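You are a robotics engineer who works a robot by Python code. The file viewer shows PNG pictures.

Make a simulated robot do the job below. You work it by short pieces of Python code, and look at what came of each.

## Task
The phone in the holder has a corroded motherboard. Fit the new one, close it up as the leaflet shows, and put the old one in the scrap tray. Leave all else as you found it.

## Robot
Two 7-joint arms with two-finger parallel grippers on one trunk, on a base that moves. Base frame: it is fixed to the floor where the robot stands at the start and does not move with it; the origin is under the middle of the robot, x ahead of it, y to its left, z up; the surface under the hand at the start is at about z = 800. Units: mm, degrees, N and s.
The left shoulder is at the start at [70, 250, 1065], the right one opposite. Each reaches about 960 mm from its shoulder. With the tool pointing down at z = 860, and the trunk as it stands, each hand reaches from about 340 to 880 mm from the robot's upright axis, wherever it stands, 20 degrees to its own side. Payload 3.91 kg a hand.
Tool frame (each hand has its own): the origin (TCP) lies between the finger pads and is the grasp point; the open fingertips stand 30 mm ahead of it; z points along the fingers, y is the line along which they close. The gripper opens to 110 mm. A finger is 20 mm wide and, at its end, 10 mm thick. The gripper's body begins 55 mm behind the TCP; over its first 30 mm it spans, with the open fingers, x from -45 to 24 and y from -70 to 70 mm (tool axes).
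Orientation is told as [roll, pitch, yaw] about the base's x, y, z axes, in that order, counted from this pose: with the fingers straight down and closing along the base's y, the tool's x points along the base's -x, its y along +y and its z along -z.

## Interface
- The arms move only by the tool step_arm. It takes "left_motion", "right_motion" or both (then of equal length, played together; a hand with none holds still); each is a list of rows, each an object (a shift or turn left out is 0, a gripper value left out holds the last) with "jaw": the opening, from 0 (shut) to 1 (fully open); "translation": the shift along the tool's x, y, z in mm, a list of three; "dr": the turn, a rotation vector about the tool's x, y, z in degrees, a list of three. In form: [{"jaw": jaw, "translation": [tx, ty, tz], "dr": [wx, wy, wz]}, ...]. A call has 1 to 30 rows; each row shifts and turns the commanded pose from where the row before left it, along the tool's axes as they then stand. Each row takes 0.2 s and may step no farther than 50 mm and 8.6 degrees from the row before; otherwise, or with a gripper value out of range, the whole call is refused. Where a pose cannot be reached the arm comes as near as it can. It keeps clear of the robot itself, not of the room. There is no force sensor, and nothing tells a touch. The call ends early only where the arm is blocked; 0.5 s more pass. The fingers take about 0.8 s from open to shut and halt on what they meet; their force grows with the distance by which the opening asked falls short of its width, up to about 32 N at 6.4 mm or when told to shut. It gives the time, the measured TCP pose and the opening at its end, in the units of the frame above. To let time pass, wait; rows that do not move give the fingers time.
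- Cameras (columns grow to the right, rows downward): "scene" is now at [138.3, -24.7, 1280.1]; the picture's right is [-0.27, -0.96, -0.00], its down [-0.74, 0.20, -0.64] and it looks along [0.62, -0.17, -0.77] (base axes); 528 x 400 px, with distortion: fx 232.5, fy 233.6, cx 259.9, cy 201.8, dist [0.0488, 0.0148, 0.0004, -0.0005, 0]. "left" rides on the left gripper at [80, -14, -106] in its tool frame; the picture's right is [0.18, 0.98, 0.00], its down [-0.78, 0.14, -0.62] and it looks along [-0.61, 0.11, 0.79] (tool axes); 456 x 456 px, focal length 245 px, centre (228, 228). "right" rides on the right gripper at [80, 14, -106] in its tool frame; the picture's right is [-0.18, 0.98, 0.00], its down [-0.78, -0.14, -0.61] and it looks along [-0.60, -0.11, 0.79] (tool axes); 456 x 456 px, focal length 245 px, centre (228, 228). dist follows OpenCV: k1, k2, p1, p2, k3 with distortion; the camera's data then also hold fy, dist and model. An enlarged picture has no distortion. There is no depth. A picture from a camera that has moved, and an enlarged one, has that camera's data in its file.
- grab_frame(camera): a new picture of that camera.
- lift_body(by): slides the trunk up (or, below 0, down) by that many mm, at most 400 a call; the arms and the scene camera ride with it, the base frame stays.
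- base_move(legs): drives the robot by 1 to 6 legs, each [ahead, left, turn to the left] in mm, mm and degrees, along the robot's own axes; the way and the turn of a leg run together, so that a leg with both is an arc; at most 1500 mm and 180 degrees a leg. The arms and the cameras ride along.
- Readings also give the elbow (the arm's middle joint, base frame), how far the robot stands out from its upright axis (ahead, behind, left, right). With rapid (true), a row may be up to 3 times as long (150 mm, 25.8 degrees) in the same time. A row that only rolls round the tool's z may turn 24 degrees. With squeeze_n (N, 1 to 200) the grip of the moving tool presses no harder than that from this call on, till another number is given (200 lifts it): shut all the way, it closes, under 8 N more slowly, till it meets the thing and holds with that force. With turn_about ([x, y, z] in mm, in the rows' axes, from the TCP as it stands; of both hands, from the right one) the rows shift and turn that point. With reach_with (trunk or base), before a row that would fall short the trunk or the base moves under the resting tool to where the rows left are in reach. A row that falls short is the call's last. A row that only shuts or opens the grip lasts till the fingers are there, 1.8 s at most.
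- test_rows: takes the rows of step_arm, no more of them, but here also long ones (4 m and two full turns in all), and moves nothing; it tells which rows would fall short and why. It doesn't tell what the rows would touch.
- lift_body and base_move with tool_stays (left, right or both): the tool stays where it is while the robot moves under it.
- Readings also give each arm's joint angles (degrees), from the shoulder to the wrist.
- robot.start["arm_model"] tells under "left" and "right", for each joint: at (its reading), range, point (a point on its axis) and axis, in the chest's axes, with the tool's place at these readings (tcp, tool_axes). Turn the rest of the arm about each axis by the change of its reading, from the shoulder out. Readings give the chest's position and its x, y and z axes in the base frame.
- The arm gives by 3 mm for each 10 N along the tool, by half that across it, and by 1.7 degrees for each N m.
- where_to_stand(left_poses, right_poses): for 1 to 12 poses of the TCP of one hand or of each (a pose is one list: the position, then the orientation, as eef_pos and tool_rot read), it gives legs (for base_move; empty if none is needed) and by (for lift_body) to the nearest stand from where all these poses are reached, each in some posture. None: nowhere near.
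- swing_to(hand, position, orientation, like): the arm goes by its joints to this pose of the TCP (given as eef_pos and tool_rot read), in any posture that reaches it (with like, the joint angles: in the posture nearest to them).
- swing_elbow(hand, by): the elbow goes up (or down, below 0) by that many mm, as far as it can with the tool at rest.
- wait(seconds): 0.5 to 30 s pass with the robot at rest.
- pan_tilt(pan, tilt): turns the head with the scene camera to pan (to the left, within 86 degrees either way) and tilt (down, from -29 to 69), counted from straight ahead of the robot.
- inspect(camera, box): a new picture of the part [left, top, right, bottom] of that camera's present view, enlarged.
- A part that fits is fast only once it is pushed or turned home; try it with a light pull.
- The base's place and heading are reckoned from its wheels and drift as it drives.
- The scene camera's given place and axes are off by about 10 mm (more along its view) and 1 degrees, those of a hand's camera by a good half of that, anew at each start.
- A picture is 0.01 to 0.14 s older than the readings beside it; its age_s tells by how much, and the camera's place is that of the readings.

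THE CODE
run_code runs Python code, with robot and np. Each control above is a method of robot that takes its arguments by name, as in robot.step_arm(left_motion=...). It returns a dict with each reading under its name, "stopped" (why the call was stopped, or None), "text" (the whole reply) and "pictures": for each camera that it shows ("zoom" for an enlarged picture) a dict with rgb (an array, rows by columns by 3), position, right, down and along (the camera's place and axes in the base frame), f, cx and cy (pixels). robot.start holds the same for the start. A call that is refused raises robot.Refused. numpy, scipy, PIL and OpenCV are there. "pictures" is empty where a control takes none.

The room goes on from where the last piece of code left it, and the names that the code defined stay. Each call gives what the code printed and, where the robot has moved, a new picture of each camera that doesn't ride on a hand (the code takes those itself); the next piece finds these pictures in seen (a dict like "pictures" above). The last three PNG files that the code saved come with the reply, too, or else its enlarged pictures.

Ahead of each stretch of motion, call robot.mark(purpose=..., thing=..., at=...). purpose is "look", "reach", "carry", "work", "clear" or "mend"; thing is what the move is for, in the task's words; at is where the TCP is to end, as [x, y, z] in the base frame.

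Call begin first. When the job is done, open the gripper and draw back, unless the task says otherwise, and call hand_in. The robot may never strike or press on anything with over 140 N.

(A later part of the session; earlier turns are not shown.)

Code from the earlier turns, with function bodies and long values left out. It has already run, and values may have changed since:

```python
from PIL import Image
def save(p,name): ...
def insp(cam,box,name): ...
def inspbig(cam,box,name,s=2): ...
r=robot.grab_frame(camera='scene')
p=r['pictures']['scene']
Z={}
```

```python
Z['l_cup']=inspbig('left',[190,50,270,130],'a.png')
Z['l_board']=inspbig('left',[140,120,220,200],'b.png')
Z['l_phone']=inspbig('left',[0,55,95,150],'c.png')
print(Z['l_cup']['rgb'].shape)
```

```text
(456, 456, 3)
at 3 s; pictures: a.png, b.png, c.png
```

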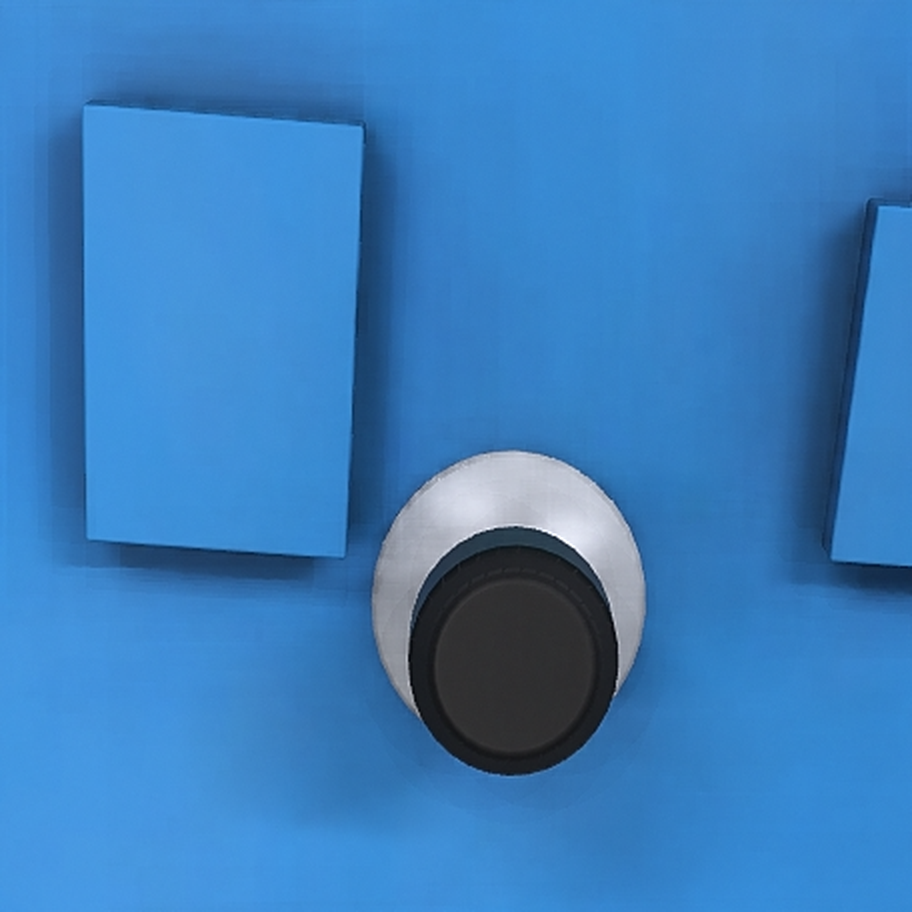

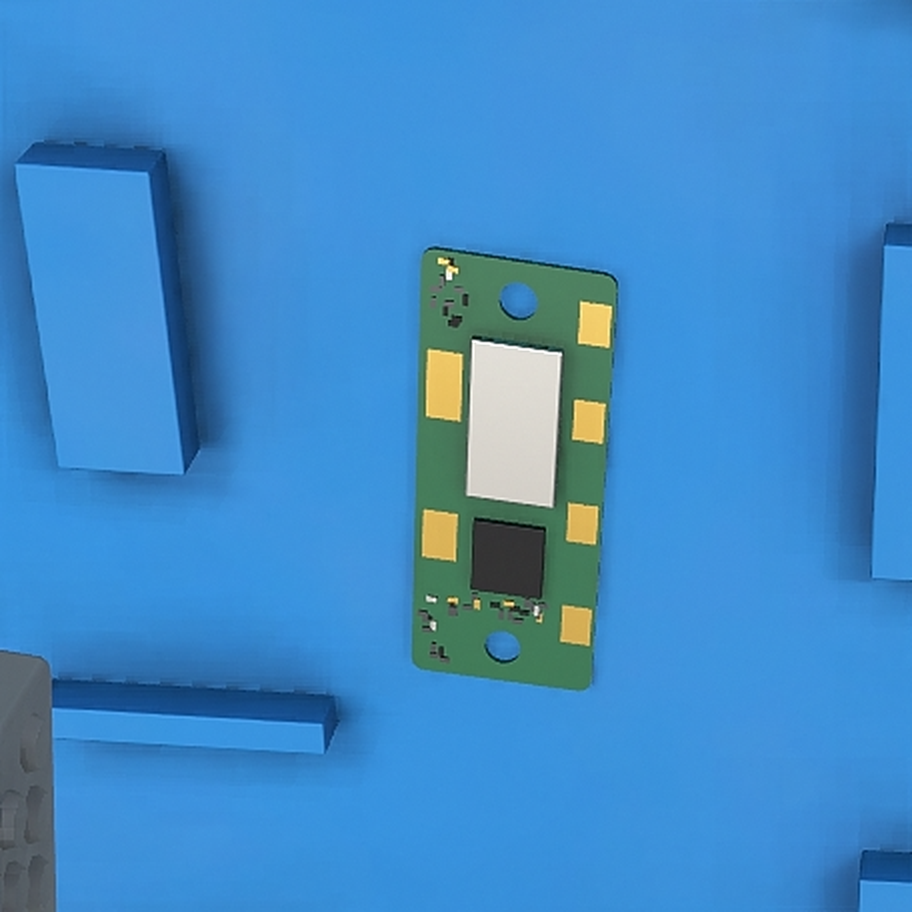

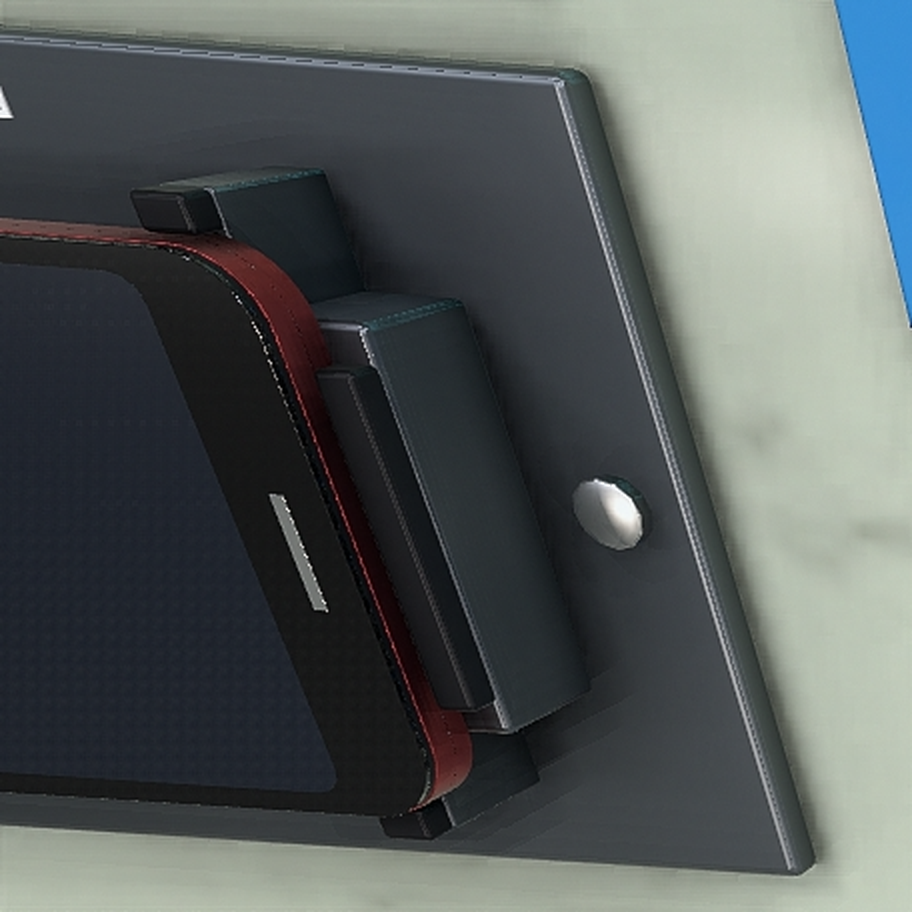

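```python
import time, cv2
from scipy.spatial.transform import Rotation as Rot
from scipy.optimize import least_squares
np.set_printoptions(precision=2,suppress=True,linewidth=150)
def ray(p,u,v):
    d=p['right']*(u-p['cx'])/p['f']+p['down']*(v-p['cy'])/p['f']+p['along']
    return np.array(p['position'],float),d/np.linalg.norm(d)
def onz(p,u,v,z):
    o,d=ray(p,u,v);return o+d*(z-o[2])/d[2]
def proj(p,X):
    X=np.asarray(X,float)-p['position']
    z=X@p['along']
    return np.stack([p['cx']+p['f']*(X@p['right'])/z,p['cy']+p['f']*(X@p['down'])/z],-1)
def tri(obs):
    A=np.zeros((3,3));b=np.zeros(3)
    for p,u,v in obs:
        o,d=ray(p,u,v);M=np.eye(3)-np.outer(d,d);A+=M;b+=M@o
    X=np.linalg.solve(A,b)
    res=[np.linalg.norm(np.cross(X-ray(p,u,v)[0],ray(p,u,v)[1])) for p,u,v in obs]
    return X,np.array(res)
h=lambda u,v:((u+.5)/2-.5,(v+.5)/2-.5)
print('hole1',tri([(Z['s_cup'],*h(579,313)),(Z['l_board'],*h(518,301))]))
print('hole2',tri([(Z['s_cup'],*h(540,164)),(Z['l_board'],*h(502,646))]))
print('knob',tri([(Z['s_cup'],*h(313,533)),(Z['l_cup'],*h(515,662))]))
print('cupbase',tri([(Z['s_cup'],*h(351,620)),(Z['l_cup'],*h(509,603))]))
print('ear',tri([(Z['s_phone'],*h(259,407)),(Z['l_phone'],*h(299,552))]))
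print('screw',tri([(Z['s_phone'],*h(170,524)),(Z['l_phone'],*h(608,513))]))
for k in Z: print(k,Z[k]['f'],Z[k]['cx'],Z[k]['cy'])
```

```text
hole1 (array([525.64,   8.11, 839.9 ]), array([0.7, 0.7]))
hole2 (array([561.87,   9.45, 844.51]), array([0.85, 0.85]))
knob (array([470.77,  56.05, 862.66]), array([0.18, 0.18]))
cupbase (array([471.34,  56.64, 835.59]), array([0.5, 0.5]))
ear (array([ 513.08, -144.98,  860.06]), array([3.67, 3.67]))
screw (array([ 510.47, -125.49,  836.4 ]), array([2.98, 2.98]))
s_phone 1465.1 137.9 357.8
s_cup 1483.0 692.6 201.5
s_rmat 1045.3 -151.2 450.8
l_cup 1398.8 216.6 1014.6
l_board 1398.8 501.6 615.6
l_phone 1177.9 1094.4 830.4
at 3 s; pictures: none, as the robot has not moved
```

```python
Z['l_f1']=inspbig('left',[90,165,170,245],'a.png')
Z['l_f2']=inspbig('left',[295,195,375,275],'b.png')
Z['s_lf']=inspbig('scene',[60,90,200,195],'c.png')
```

```text
at 3 s; pictures: a.png, b.png, c.png
```

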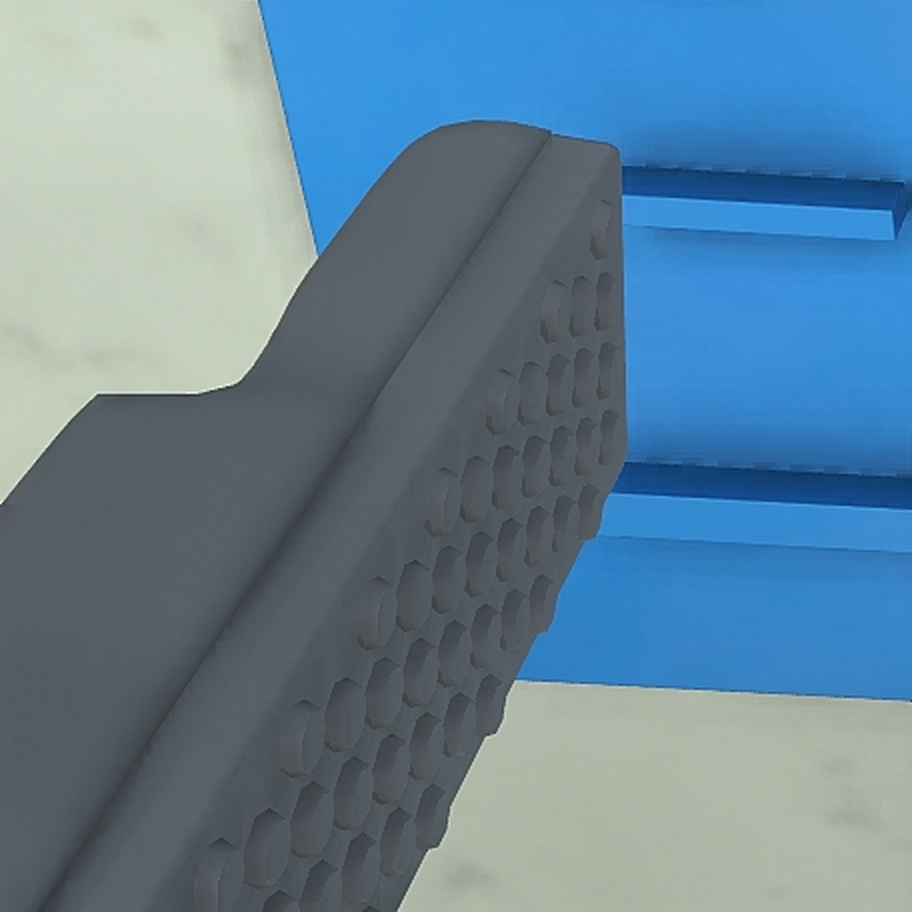

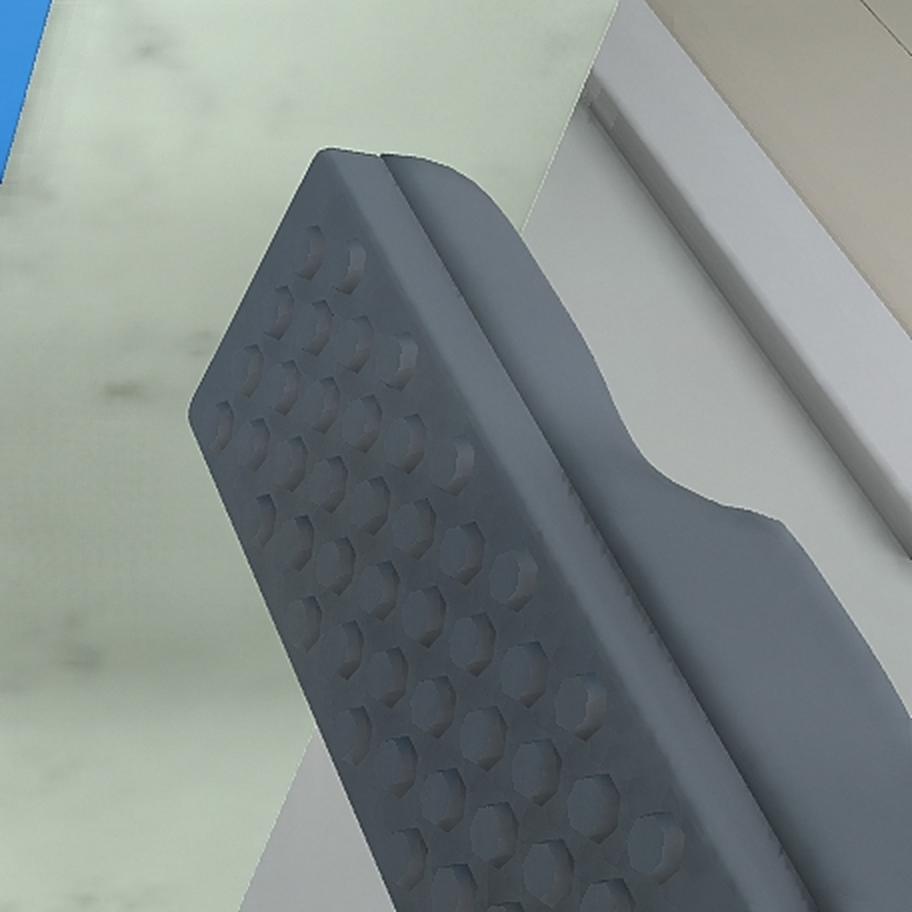

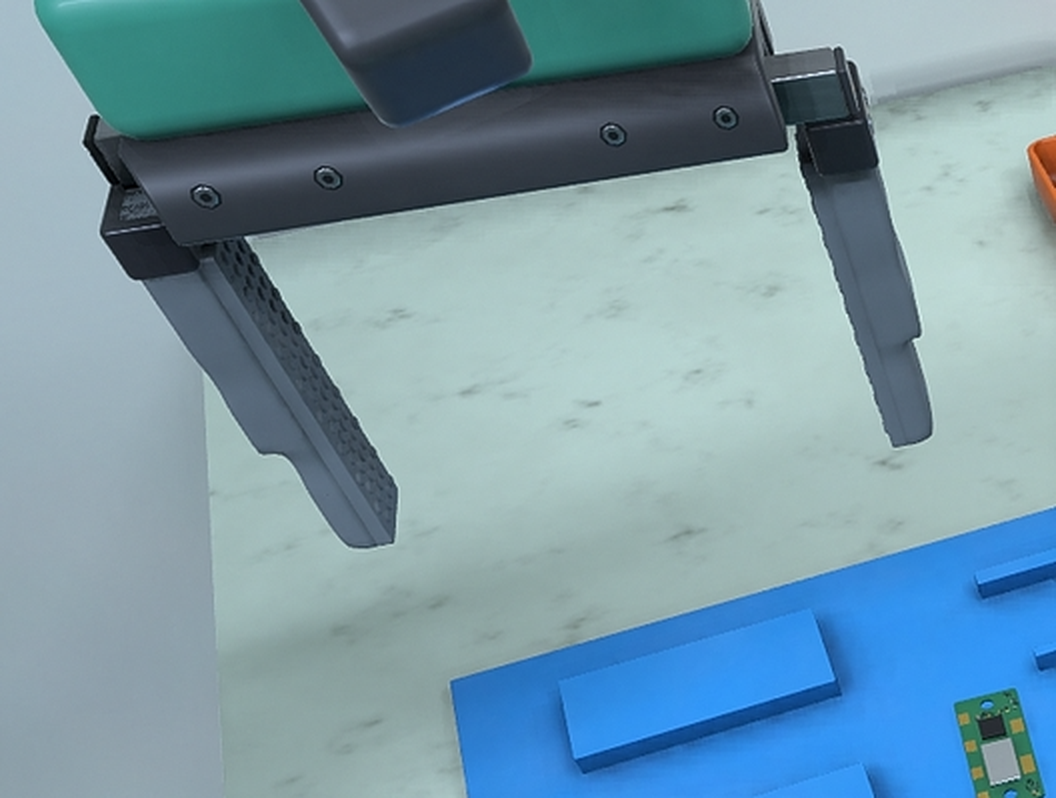

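```python
R0=np.diag([-1.,1,-1])
def Rtool(rpy): return Rot.from_euler('xyz',rpy,degrees=True).as_matrix()@R0
def rpy_of(R): return Rot.from_matrix(R@R0).as_euler('xyz',degrees=True)
rr=robot.pan_tilt(pan=-18,tilt=52) if False else None
print(r['text'])
st=robot.start
def camR(p): return np.stack([p['right'],p['down'],p['along']],1)
Pl=np.array([498.7,52.5,1016.7]);Rl=Rtool([.1,.1,0])
p=Z['l_f1']
print(Rl.T@(p['position']-Pl),Rl.T@camR(p))
for k,y in (('l_f1',-55),('l_f2',55)):
    for x in (10,-10):
        print(k,x,y,(proj(Z[k],Pl+Rl@[x,y,30])+.5)*2-.5)
for y in (55,-55):
    for x in (10,-10):
        print('s',x,y,(proj(Z['s_lf'],Pl+Rl@[x,y,30])+.5)*2-.5)
Z['r_f1']=inspbig('right',[80,170,160,250],'a.png')
Z['r_f2']=inspbig('right',[290,140,370,220],'b.png')
Z['s_rf']=inspbig('scene',[330,80,430,155],'c.png')
```

```text
taken
[  80.28  -13.62 -104.48] [[ 0.18 -0.78 -0.61]
 [ 0.98  0.14  0.11]
 [-0.   -0.62  0.79]]
l_f1 10 -55 [538.65  57.55]
l_f1 -10 -55 [555.76 386.83]
l_f2 10 55 [222.47  39.65]
l_f2 -10 55 [ 92.7  321.98]
s 10 55 [455.44 608.24]
s -10 55 [458.07 550.87]
s 10 -55 [943.49 508.46]
s -10 -55 [933.09 456.44]
at 3 s; pictures: a.png, b.png, c.png
```

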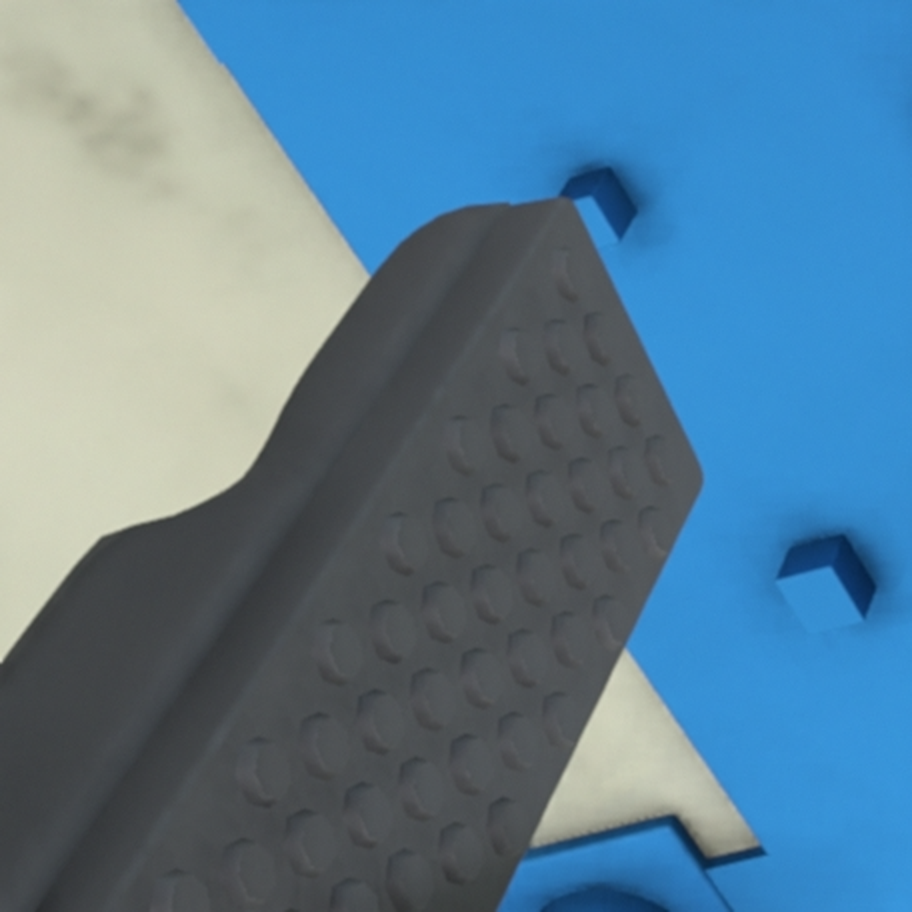

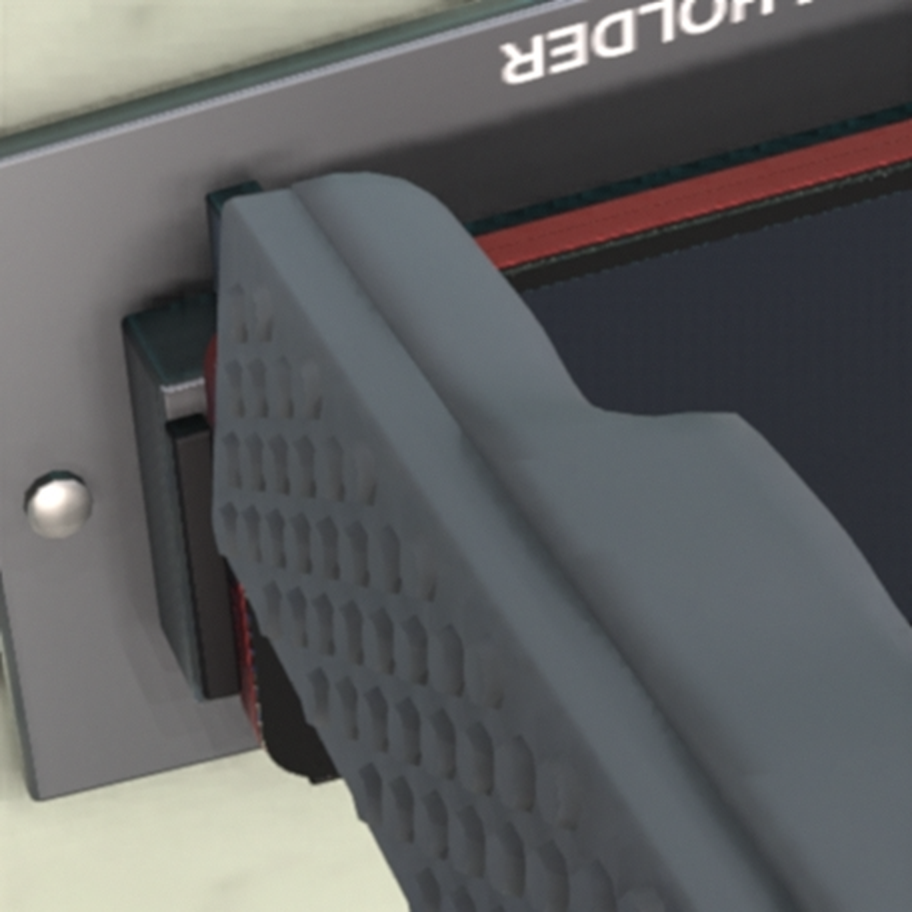

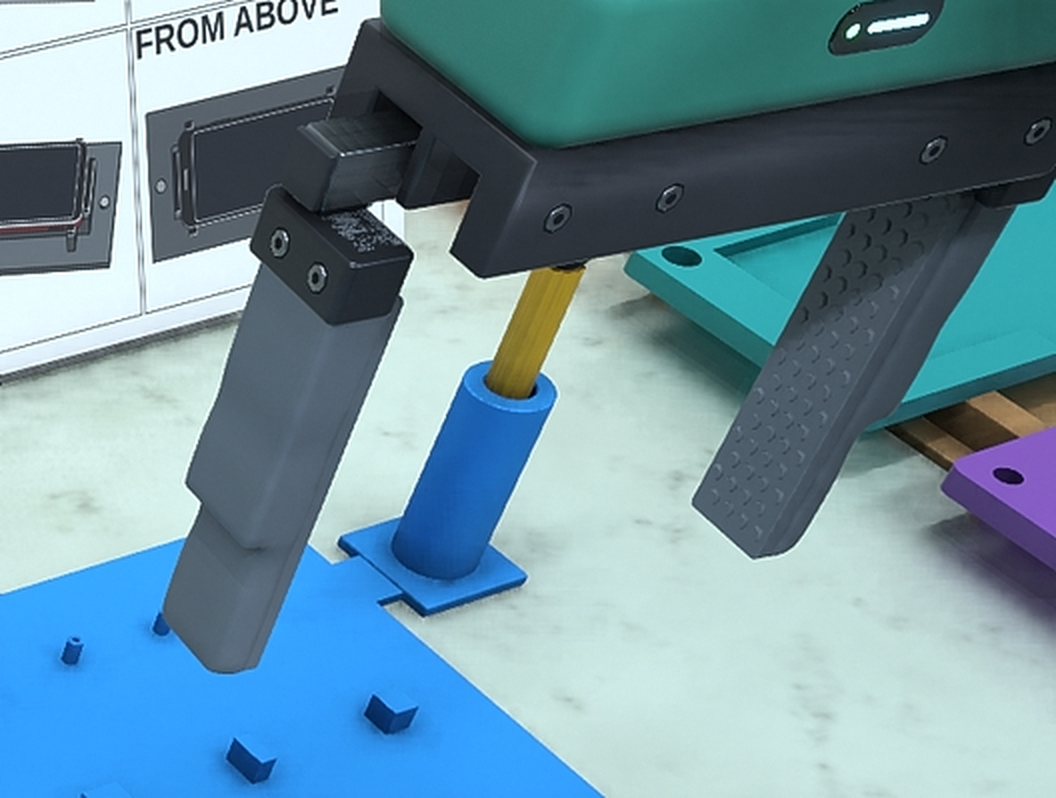

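```python
robot.mark(purpose="look",thing="floor to the right of the robot",at=[498,52,1016])
r0=robot.wait(seconds=0.5)
print(r0['text'])
for c in ('left','right'):
    p=robot.grab_frame(camera=c)['pictures'][c]
    P=np.array(r0[c+'_eef_pos']);R=Rtool(r0[c+'_tool_rot'])
    print(c,repr(r0[c+'_eef_pos']),R.T@(p['position']-P),np.round(R.T@camR(p),4).tolist())
r=robot.pan_tilt(pan=-70,tilt=55)
p=robot.grab_frame(camera='scene')['pictures']['scene']
```

```text
time_s: 3.3
left_eef_pos: [498.7, 52.5, 1016.7]
left_tool_rot: [0.1, 0.1, 0.0]
left_width: 110.0
left_joint angles: [86.2, 22.3, -63.2, 107.4, 94.3, -115.3, 85.1]
left_elbow: [445.8, 386.8, 1049.8]
right_eef_pos: [431.1, -386.6, 1003.1]
right_tool_rot: [0.1, 0.1, -0.1]
right_width: 110.2
right_joint angles: [70.3, 72.7, -44.7, 123.1, -80.0, 115.1, -129.8]
right_elbow: [196.9, -629.9, 1035.3]
trunk travel left (down, up): [-500.0, 440.0]
robot x, y, heading: [-1.9, -3.0, 0.1]
stands out: [543.0, 290.0, 461.0, 711.0]
chest position: [4.1, -1.5, 1065.0]
chest axes: [[1.0, 0.0, -0.0035], [0.0, 1.0, 0.0013], [0.0035, -0.0013, 1.0]]
head pan, tilt: [-18.0, 52.0]
left [498.7, 52.5, 1016.7] [  80.28  -13.62 -104.48] [[0.1765, -0.7756, -0.6061], [0.9843, 0.1385, 0.1095], [-0.0011, -0.6159, 0.7878]]
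right [431.1, -386.6, 1003.1] [  81.71   15.24 -105.73] [[-0.177, -0.7763, -0.6051], [0.9842, -0.1391, -0.1094], [0.0007, -0.6149, 0.7886]]
at 5 s; pictures: scene
```

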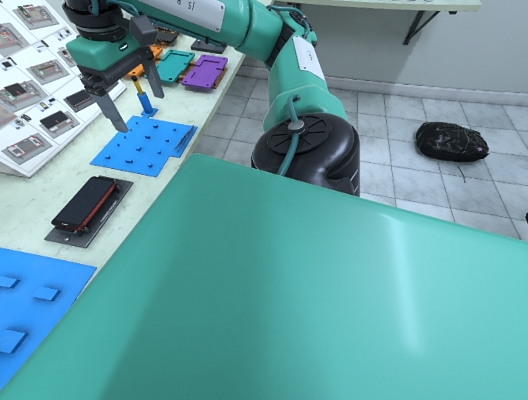

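```python
robot.mark(purpose="reach",thing="phone in the holder",at=[498,52,1016])
r=robot.base_move(legs=[[0,-200,0]],tool_stays='both')
print(r['text'])
r=robot.pan_tilt(pan=0,tilt=50)
LAST=r
print(r['text'])
for c in ('left','right'):
    p=robot.grab_frame(camera=c)['pictures'][c]
    P=np.array(r[c+'_eef_pos']);R=Rtool(r[c+'_tool_rot'])
    print(c,repr(r[c+'_eef_pos']),R.T@(p['position']-P),np.round(R.T@camR(p),4).tolist())
```

```text
time_s: 9.7
left_eef_pos: [498.2, 50.0, 1016.5]
left_tool_rot: [-0.1, 0.1, -0.2]
left_width: 110.0
left_joint angles: [84.5, 50.6, -59.4, 115.0, 98.3, -115.3, 65.3]
left_elbow: [337.7, 343.2, 1049.9]
right_eef_pos: [429.3, -388.3, 1002.5]
right_tool_rot: [0.0, 0.1, -0.1]
right_width: 110.2
right_joint angles: [82.7, 43.8, -57.9, 126.1, -77.9, 114.7, -96.5]
right_elbow: [366.7, -717.5, 1038.9]
trunk travel left (down, up): [-498.0, 442.0]
robot x, y, heading: [0.7, -202.3, -0.2]
stands out: [551.0, 290.0, 631.0, 596.0]
chest position: [4.2, -201.8, 1062.8]
chest axes: [[1.0, -0.0028, -0.0036], [0.0028, 1.0, -0.0002], [0.0036, 0.0002, 1.0]]
head pan, tilt: [-70.1, 55.0]
time_s: 11.5
left_eef_pos: [498.2, 49.9, 1016.5]
left_tool_rot: [-0.1, 0.1, -0.2]
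left_width: 110.0
left_joint angles: [84.5, 50.6, -59.4, 115.0, 98.3, -115.3, 65.3]
left_elbow: [337.7, 343.2, 1049.9]
right_eef_pos: [429.4, -388.2, 1002.7]
right_tool_rot: [0.0, 0.1, -0.1]
right_width: 110.2
right_joint angles: [82.7, 43.8, -57.9, 126.1, -77.9, 114.7, -96.5]
right_elbow: [366.5, -717.5, 1037.6]
trunk travel left (down, up): [-498.0, 442.0]
robot x, y, heading: [0.7, -202.3, -0.2]
stands out: [551.0, 290.0, 631.0, 596.0]
chest position: [4.3, -201.8, 1062.8]
chest axes: [[1.0, -0.0029, -0.0036], [0.0029, 1.0, -0.0002], [0.0036, 0.0002, 1.0]]
head pan, tilt: [-0.1, 49.9]
left [498.2, 49.9, 1016.5] [  80.24  -14.36 -105.44] [[0.1782, -0.7756, -0.6054], [0.984, 0.1388, 0.1119], [-0.0027, -0.6157, 0.788]]
right [429.4, -388.2, 1002.7] [  80.62   16.26 -107.16] [[-0.1786, -0.7747, -0.6066], [0.9839, -0.1405, -0.1104], [0.0003, -0.6166, 0.7873]]
at 12 s; pictures: scene
```

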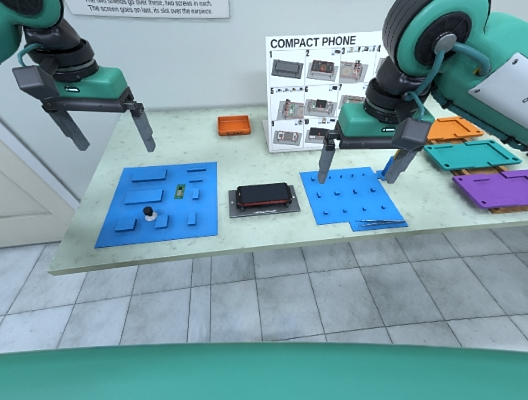

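```python
from PIL import ImageDraw,ImageFont
import pickle
try: FONT=ImageFont.truetype('DejaVuSans.ttf',13)
except: FONT=ImageFont.load_default()
CAL={'left':np.zeros(6),'right':np.zeros(6),'scene':np.zeros(6)}
def ortho_n(R):
    U,S,V=np.linalg.svd(R);return U@V
def cpose(p,cal=None):
    c=(cal or CAL)[p['cam']]
    R=ortho_n(camR(p));return np.array(p['position'])+R@c[:3],R@Rot.from_rotvec(np.radians(c[3:])).as_matrix()
def ray(p,u,v):
    o,R=cpose(p);d=R@np.array([(u-p['cx'])/p['f'],(v-p['cy'])/p['f'],1]);return o,d/np.linalg.norm(d)
def proj(p,X):
    o,R=cpose(p);Y=(np.asarray(X,float)-o)@R
    xy=Y[...,:2]/Y[...,2:]
    if 'dist' in p:
        k1,k2=p['dist'][:2];r2=(xy**2).sum(-1,keepdims=True);xy=xy*(1+k1*r2+k2*r2*r2)
    return xy*p['f']+[p['cx'],p['cy']]
def grab(cam):
    p=dict(robot.grab_frame(camera=cam)['pictures'][cam]);p['cam']=cam;return p
def zoom(cam,box):
    p=dict(robot.inspect(camera=cam,box=[int(round(b)) for b in box])['pictures']['zoom']);p['cam']=cam;return p
t=time.time()
for box in ([0,0,152,152],[152,0,304,152],[152,152,228,228],[100,100,150,176],[100,100,138,138]):
    p=zoom('left',box);print(box,p['rgb'].shape,p['f'],p['cx'],p['cy'],p['position'],time.time()-t)
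print(repr(p['right']),p['position'].dtype)
np.set_printoptions(precision=5);print(p['right'],p['down'],p['along'],p['position']);np.set_printoptions(precision=2)
for box in ([200,150,332,250],[220,170,308,236]):
    p=zoom('scene',box);print(box,p['rgb'].shape,p['f'],p['cx'],p['cy'],p['position'],time.time()-t)
```

```text
[0, 0, 152, 152] (456, 456, 3) 736.2 684.0 684.0 [ 418.1   36.  1122.1] 0.4049220085144043
[152, 0, 304, 152] (456, 456, 3) 736.2 228.0 684.0 [ 418.1   36.  1122.1] 0.8751916885375977
[152, 152, 228, 228] (456, 456, 3) 1472.4 456.0 456.0 [ 418.1   36.  1122.1] 1.1871304512023926
[100, 100, 150, 176] (456, 456, 3) 1472.4 846.0 768.0 [ 418.1   36.  1122.1] 1.4660460948944092
[100, 100, 138, 138] (456, 456, 3) 2944.8 1536.0 1536.0 [ 418.1   36.  1122.1] 1.7599670886993408
array([-0.17,  0.98,  0.  ]) float64
[-0.1748  0.9846  0.0013] [0.7772 0.1372 0.6141] [ 0.6044  0.1084 -0.7892] [ 418.1   36.  1122.1]
[200, 150, 332, 250] (399, 528, 3) 933.4 239.6 206.8 [ 141.  -202.4 1278.1] 2.212076187133789
[220, 170, 308, 236] (399, 528, 3) 1397.3 239.2 192.2 [ 141.  -202.4 1278.1] 2.5998034477233887
at 12 s; pictures: 050_zoom.png, 051_zoom.png, 052_zoom.png
```

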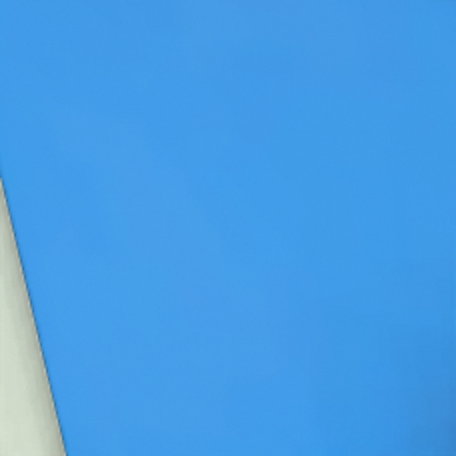

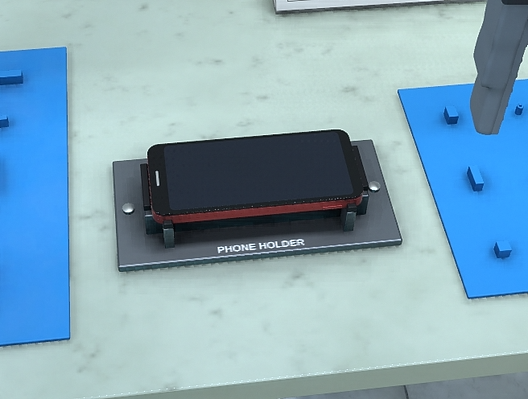

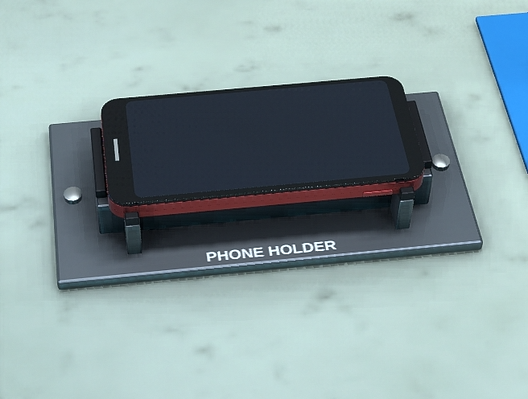

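```python
def mosaic(cam,box,z=3):
    """high-res pinhole picture of box at zoom z"""
    l,t,r_,b=box
    W,H=(528,400) if cam=='scene' else (456,456)
    l=max(0,int(np.floor(l)));t=max(0,int(np.floor(t)));r_=min(W,int(np.ceil(r_)));b=min(H,int(np.ceil(b)))
    tw,th=int(W/z),int(H/z)
    mg=6 if cam=='scene' else 2
    def starts(a,e,w,M):
        if e-a<=w: return [int(min(max(0,(a+e-w)//2),M-w))]
        n=int(np.ceil((e-a-w)/(w-mg)))+1
        return [int(round(v)) for v in np.linspace(a,e-w,n)]
    tiles=[zoom(cam,[x,y,x+tw,y+th]) for y in starts(t,b,th,H) for x in starts(l,r_,tw,W)]
    if len(tiles)==1: return tiles[0]
    f=max(q['f'] for q in tiles)
    x0=min(-q['cx']/q['f'] for q in tiles);y0=min(-q['cy']/q['f'] for q in tiles)
    x1=max((q['rgb'].shape[1]-q['cx'])/q['f'] for q in tiles);y1=max((q['rgb'].shape[0]-q['cy'])/q['f'] for q in tiles)
    w=int(round((x1-x0)*f));hh=int(round((y1-y0)*f));cx=-x0*f;cy=-y0*f
    acc=np.zeros((hh,w,3),np.float32);wt=np.zeros((hh,w),np.float32)
    for q in tiles:
        s=f/q['f'];M=np.array([[s,0,(0.5-q['cx'])*s+cx-.5],[0,s,(0.5-q['cy'])*s+cy-.5]])
        qh,qw=q['rgb'].shape[:2]
        m=np.minimum.outer(np.minimum(np.arange(qh)+1,qh-np.arange(qh)),np.minimum(np.arange(qw)+1,qw-np.arange(qw))).astype(np.float32)
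        m=cv2.warpAffine(m,M,(w,hh));acc+=cv2.warpAffine(q['rgb'].astype(np.float32),M,(w,hh),flags=cv2.INTER_CUBIC,borderMode=cv2.BORDER_REPLICATE)*m[...,None];wt+=m
    p=dict(tiles[0]);p.update(rgb=np.clip(acc/np.maximum(wt,1e-6)[...,None],0,255).astype(np.uint8),f=f,cx=cx,cy=cy);return p
def sample(p,X):
    uv=proj(p,X).astype(np.float32)-.5
    return cv2.remap(p['rgb'],uv[...,0],uv[...,1],cv2.INTER_CUBIC)
def orthoarr(p,c,size,res,z):
    nx=int(size[0]*res);ny=int(size[1]*res)
    xs=c[0]+size[0]/2-(np.arange(nx)+.5)/res;ys=c[1]+size[1]/2-(np.arange(ny)+.5)/res
    X=np.stack(np.broadcast_arrays(xs[:,None],ys[None,:],np.full((1,1),float(z))),-1)
    return sample(p,X)
def gam(a,g): return a if g==1 else (255*(a/255.)**g).astype(np.uint8)
def ortho(p,c,size,z,name=None,res=None,step=None,marks=(),g=1):
    res=res or min(1000/size[1],900/size[0])
    im=Image.fromarray(gam(orthoarr(p,c,size,res,z),g));d=ImageDraw.Draw(im,'RGBA')
    step=step or (50 if size[1]>300 else 20 if size[1]>170 else 10 if size[1]>60 else 5 if size[1]>25 else 2)
    U=lambda y:(c[1]+size[1]/2-y)*res-.5;V=lambda x:(c[0]+size[0]/2-x)*res-.5
    xs=np.arange(np.ceil((c[0]-size[0]/2)/step)*step,c[0]+size[0]/2,step);ys=np.arange(np.ceil((c[1]-size[1]/2)/step)*step,c[1]+size[1]/2,step)
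    for x in xs:
        d.text((2,V(x)-7),'%g'%x,fill=(255,255,0,255),font=FONT,stroke_width=1,stroke_fill=(0,0,0))
        for y in ys:
            d.line([U(y)-3,V(x),U(y)+3,V(x)],fill=(255,0,255,200));d.line([U(y),V(x)-3,U(y),V(x)+3],fill=(255,0,255,200))
    for y in ys: d.text((U(y)-12,2),'%g'%y,fill=(255,255,0,255),font=FONT,stroke_width=1,stroke_fill=(0,0,0))
    for m in marks:
        m=np.array(m,float)
        if m.ndim==1: d.ellipse([U(m[1])-3,V(m[0])-3,U(m[1])+3,V(m[0])+3],outline=(255,0,0,255))
        else: d.line([(U(q[1]),V(q[0])) for q in m],fill=(255,0,0,255))
    if name: im.save(name)
    global OI
    OI=lambda u,v:np.array([c[0]+size[0]/2-(v+.5)/res,c[1]+size[1]/2-(u+.5)/res,z])
    return im
def look(cam,c,size,z,zf=6):
    """zoomed picture covering a horizontal rectangle"""
    g=grab(cam)
    uv=proj(g,[[c[0]+a*size[0]/2,c[1]+b*size[1]/2,z] for a in(-1,1) for b in(-1,1)])
    return mosaic(cam,[*(uv.min(0)-2),*(uv.max(0)+2)],zf)
V={}
t=time.time()
V['s0']=mosaic('scene',[80,100,440,270],5)
V['l0']=mosaic('left',[0,0,456,330],4)
V['r0']=mosaic('right',[0,60,456,330],4)
print(time.time()-t,[V[k]['rgb'].shape for k in V])
ortho(V['s0'],(580,-180),(420,760),832,'a.png',res=1.6)
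ortho(V['l0'],(540,0),(340,420),832,'b.png',res=2)
ortho(V['r0'],(540,-340),(300,460),832,'c.png',res=2)
```

```text
19.702911376953125 [(851, 1790, 3), (1320, 1824, 3), (1080, 1824, 3)]
at 12 s; pictures: a.png, b.png, c.png
```

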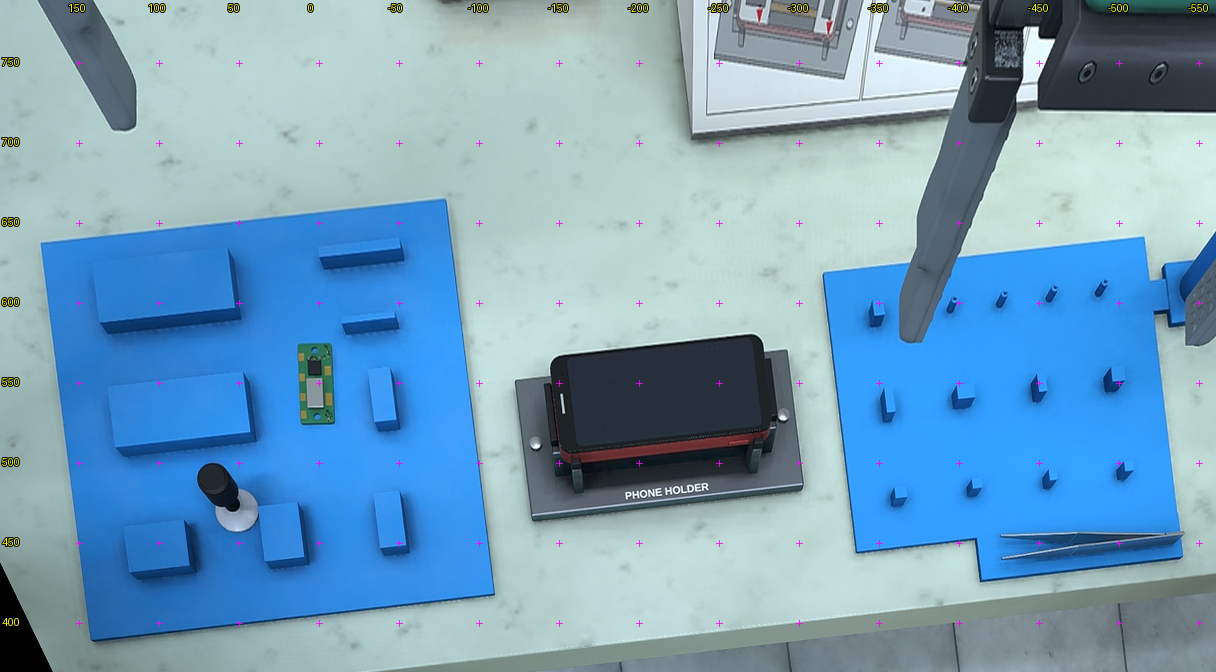

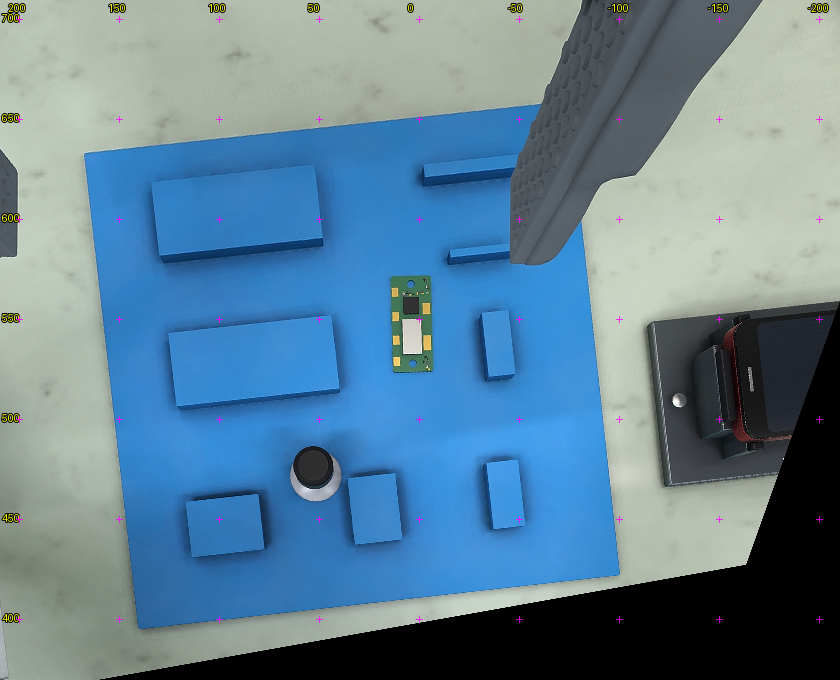

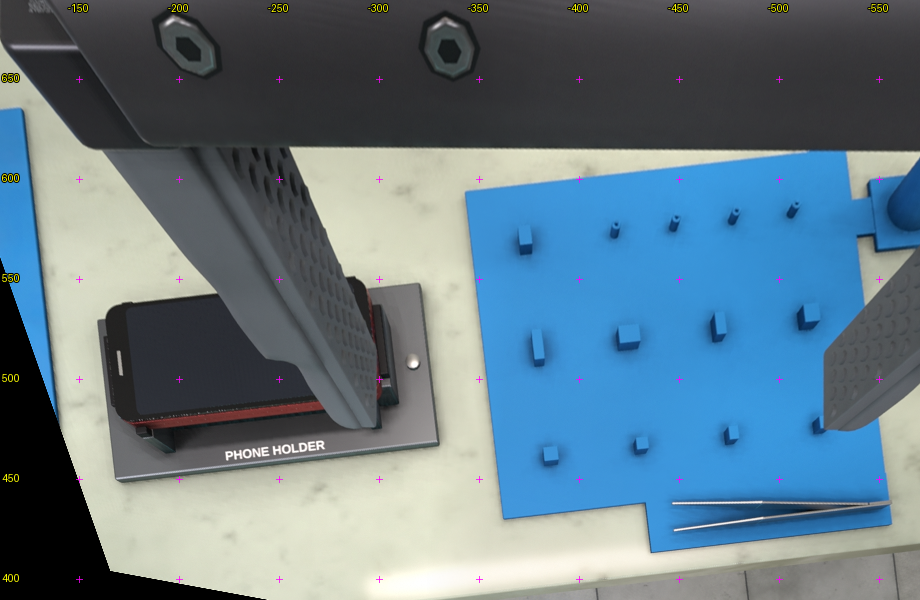

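```python
def mountR(s):
    a=np.radians(38.);b=np.radians(10.22)*s   # s=-1 left, +1 right
    rad=np.array([np.cos(b),np.sin(b),0]);al=-rad*np.sin(a)+np.array([0,0,np.cos(a)]);ri=np.array([-np.sin(b),np.cos(b),0])
    return np.stack([ri,np.cross(al,ri),al],1)
MR={'left':mountR(-1),'right':mountR(1)};MP={'left':np.array([80.3,-14.4,-105.8]),'right':np.array([80.3,14.4,-105.8])}
def toolof(p):
    R=ortho_n(camR(p))@MR[p['cam']].T;return np.array(p['position'])-R@MP[p['cam']],R
for k in Z: Z[k]['cam']={'s':'scene','l':'left','r':'right'}[k[0]]
def o2uv(p,c,size,res,z,u,v):
    return proj(p,[c[0]+size[0]/2-(v+.5)/res,c[1]+size[1]/2-(u+.5)/res,z])
OBS=[] # (pic,name,uv,sigma_px)
S=dict(LMfl=(41,243),LMfr=(446,199),LMnl=(90,639),LMnr=(494,593),scL=(535,442),scR=(783,414),Hfl=(515,380),Hnl=(531,516),Hnr=(803,485),Hfr=(787,350),ear=(562,403),RMfl=(823,273),RMnl=(856,550),RMn1=(976,538),RMn2=(980,579),RMnr=(1183,556),bh1=(314,352),bh2=(316,415),knob=(213,478),tw1=(1001,535),tw2=(1002,558))
L=dict(LMfl=(85,153),LMnl=(138,628),LMnr=(619,574),scL=(679,400),Hfl=(651,323),Hnl=(667,485),ear=(751,379),bh1=(410,284),bh2=(412,363),knob=(313,467))
Rr=dict(LMfr=(21,108),scR=(413,362),Hfr=(420,283),Hnr=(438,443),Hnl=(115,479),ear=(120,363),RMfl=(465,191),RMnl=(503,518),RMn1=(646,503),RMn2=(651,551),RMnr=(891,523),tw1=(673,503),tw2=(674,530))
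for D,k,a in ((S,'s0',((580,-180),(420,760),1.6,832)),(L,'l0',((540,0),(340,420),2,832)),(Rr,'r0',((540,-340),(300,460),2,832))):
    for n,(u,v) in D.items(): OBS.append((V[k],n,o2uv(V[k],*a,u,v),2.0))
H2=lambda u,v:np.array([(u+.5)/2,(v+.5)/2])
TOBS=[] # (pic, toolpic, point in tool frame fn, uv, sigma)
for k,tp,x,s,uv in (('l_f1','l_f1',1,-1,(621,145)),('l_f1','l_f1',-1,-1,(628,466)),('l_f2','l_f1',1,1,(323,146)),('l_f2','l_f1',-1,1,(186,414)),
   ('r_f1','r_f1',1,-1,(570,194)),('r_f1','r_f1',-1,-1,(705,478)),('r_f2','r_f1',1,1,(224,198)),('r_f2','r_f1',-1,1,(213,530)),
   ('s_lf','l_f1',1,1,(395,543)),('s_lf','l_f1',-1,1,(398,487)),('s_lf','l_f1',1,-1,(892,447)),
   ('s_rf','r_f1',1,-1,(754,559)),('s_rf','r_f1',-1,-1,(691,504)),('s_rf','r_f1',1,1,(257,667))):
    TOBS.append((Z[k],Z[tp],x,s,H2(*uv),1.5))
PTS={}
def BA(verbose=True,planes={}):
    names=sorted({o[1] for o in OBS});idx={n:i for i,n in enumerate(names)}
    for n in names:
        if n not in PTS:
            ob=[(o[0],*o[2]) for o in OBS if o[1]==n];PTS[n]=tri(ob)[0] if len(ob)>1 else onz(*ob[0],830)
    x0=np.concatenate([CAL['left'],CAL['right'],CAL['scene'],[10,55.5,30]]+[PTS[n] for n in names])
    def f(x):
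        CAL['left'],CAL['right'],CAL['scene']=x[:6],x[6:12],x[12:18];fg=x[18:21];P=x[21:].reshape(-1,3)
        res=[x[:3]/6,x[3:6]/.6,x[6:9]/6,x[9:12]/.6,x[12:15]/12,x[15:18]/1,(fg-[10,55.3,30])/[.5,.5,.3]]
        for p,n,uv,s in OBS: res.append((proj(p,P[idx[n]])-uv)/s)
        for p,tp,a,b,uv,s in TOBS:
            o,R=toolof(tp);res.append((proj(p,o+R@(fg*[a,b,1]))-uv)/(s if p['cam']!='scene' else 3))
        zz=np.array([P[idx[n]][2] for n in names if n[:2] in('LM','RM')]);res.append((zz-zz.mean())/.4)
        return np.concatenate(res)
    s=least_squares(f,x0,loss='soft_l1');r=f(s.x)
    for n in names: PTS[n]=s.x[21:].reshape(-1,3)[idx[n]]
    if verbose:
        print(CAL,s.x[18:21],'rms',r[21:].std());print(r[21+2*len(OBS):].round(1))
        for n in names: print(n,PTS[n],end='; ')
BA()
```

```text
{'left': array([-4.07, -5.06,  1.58,  0.27,  0.02, -0.45]), 'right': array([ 7.01,  5.86,  2.06, -0.3 , -0.44, -0.22]), 'scene': array([ 7.26, 14.7 , -3.41, -0.04,  0.76, -0.22])} [ 9.75 55.7  29.99] rms 0.22878749741863477
[-0.1  0.8  0.1 -1.1 -0.2 -0.1  0.2  0.1 -0.2 -0.1  0.6  0.1 -0.5 -0.4  0.5  0.5 -0.  -0.2  0.1  0.1  0.   0.2  0.4  0.1  0.2 -0.2  0.7  0.   0.
 -0.   0.  -0.1  0.   0.  -0.   0.1 -0. ]
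Hfl [ 556.98 -133.91  803.54]; Hfr [ 577.74 -312.15  804.46]; Hnl [ 469.29 -143.59  803.06]; Hnr [ 488.92 -322.06  804.88]; LMfl [647.69 174.14 800.61]; LMfr [677.78 -89.28 800.6 ]; LMnl [389.51 144.03 800.62]; LMnr [ 420.65 -118.92  800.57]; RMfl [ 632.39 -336.88  800.61]; RMn1 [ 457.35 -438.05  800.6 ]; RMn2 [ 430.34 -440.74  800.59]; RMnl [ 448.88 -357.81  800.63]; RMnr [ 446.14 -576.56  800.59]; bh1 [577.43  -2.98 801.73]; bh2 [534.28  -4.39 803.1 ]; ear [ 516.39 -167.62  833.26]; knob [472.45  47.4  829.25]; scL [ 514.15 -147.35  807.07]; scR [ 532.17 -308.75  807.89]; tw1 [ 455.49 -451.71  806.28]; tw2 [ 440.63 -452.33  806.03];
at 12 s; pictures: none, as the robot has not moved
```

```python
ortho(V['l0'],(540,20),(300,320),808,'a.png',res=3,step=20)
ortho(V['s0'],(520,-230),(140,220),833,'b.png',res=4.5,step=10)
ortho(V['r0'],(540,-470),(240,300),808,'c.png',res=3.3,step=20)
```

```text
at 12 s; pictures: a.png, b.png, c.png
```

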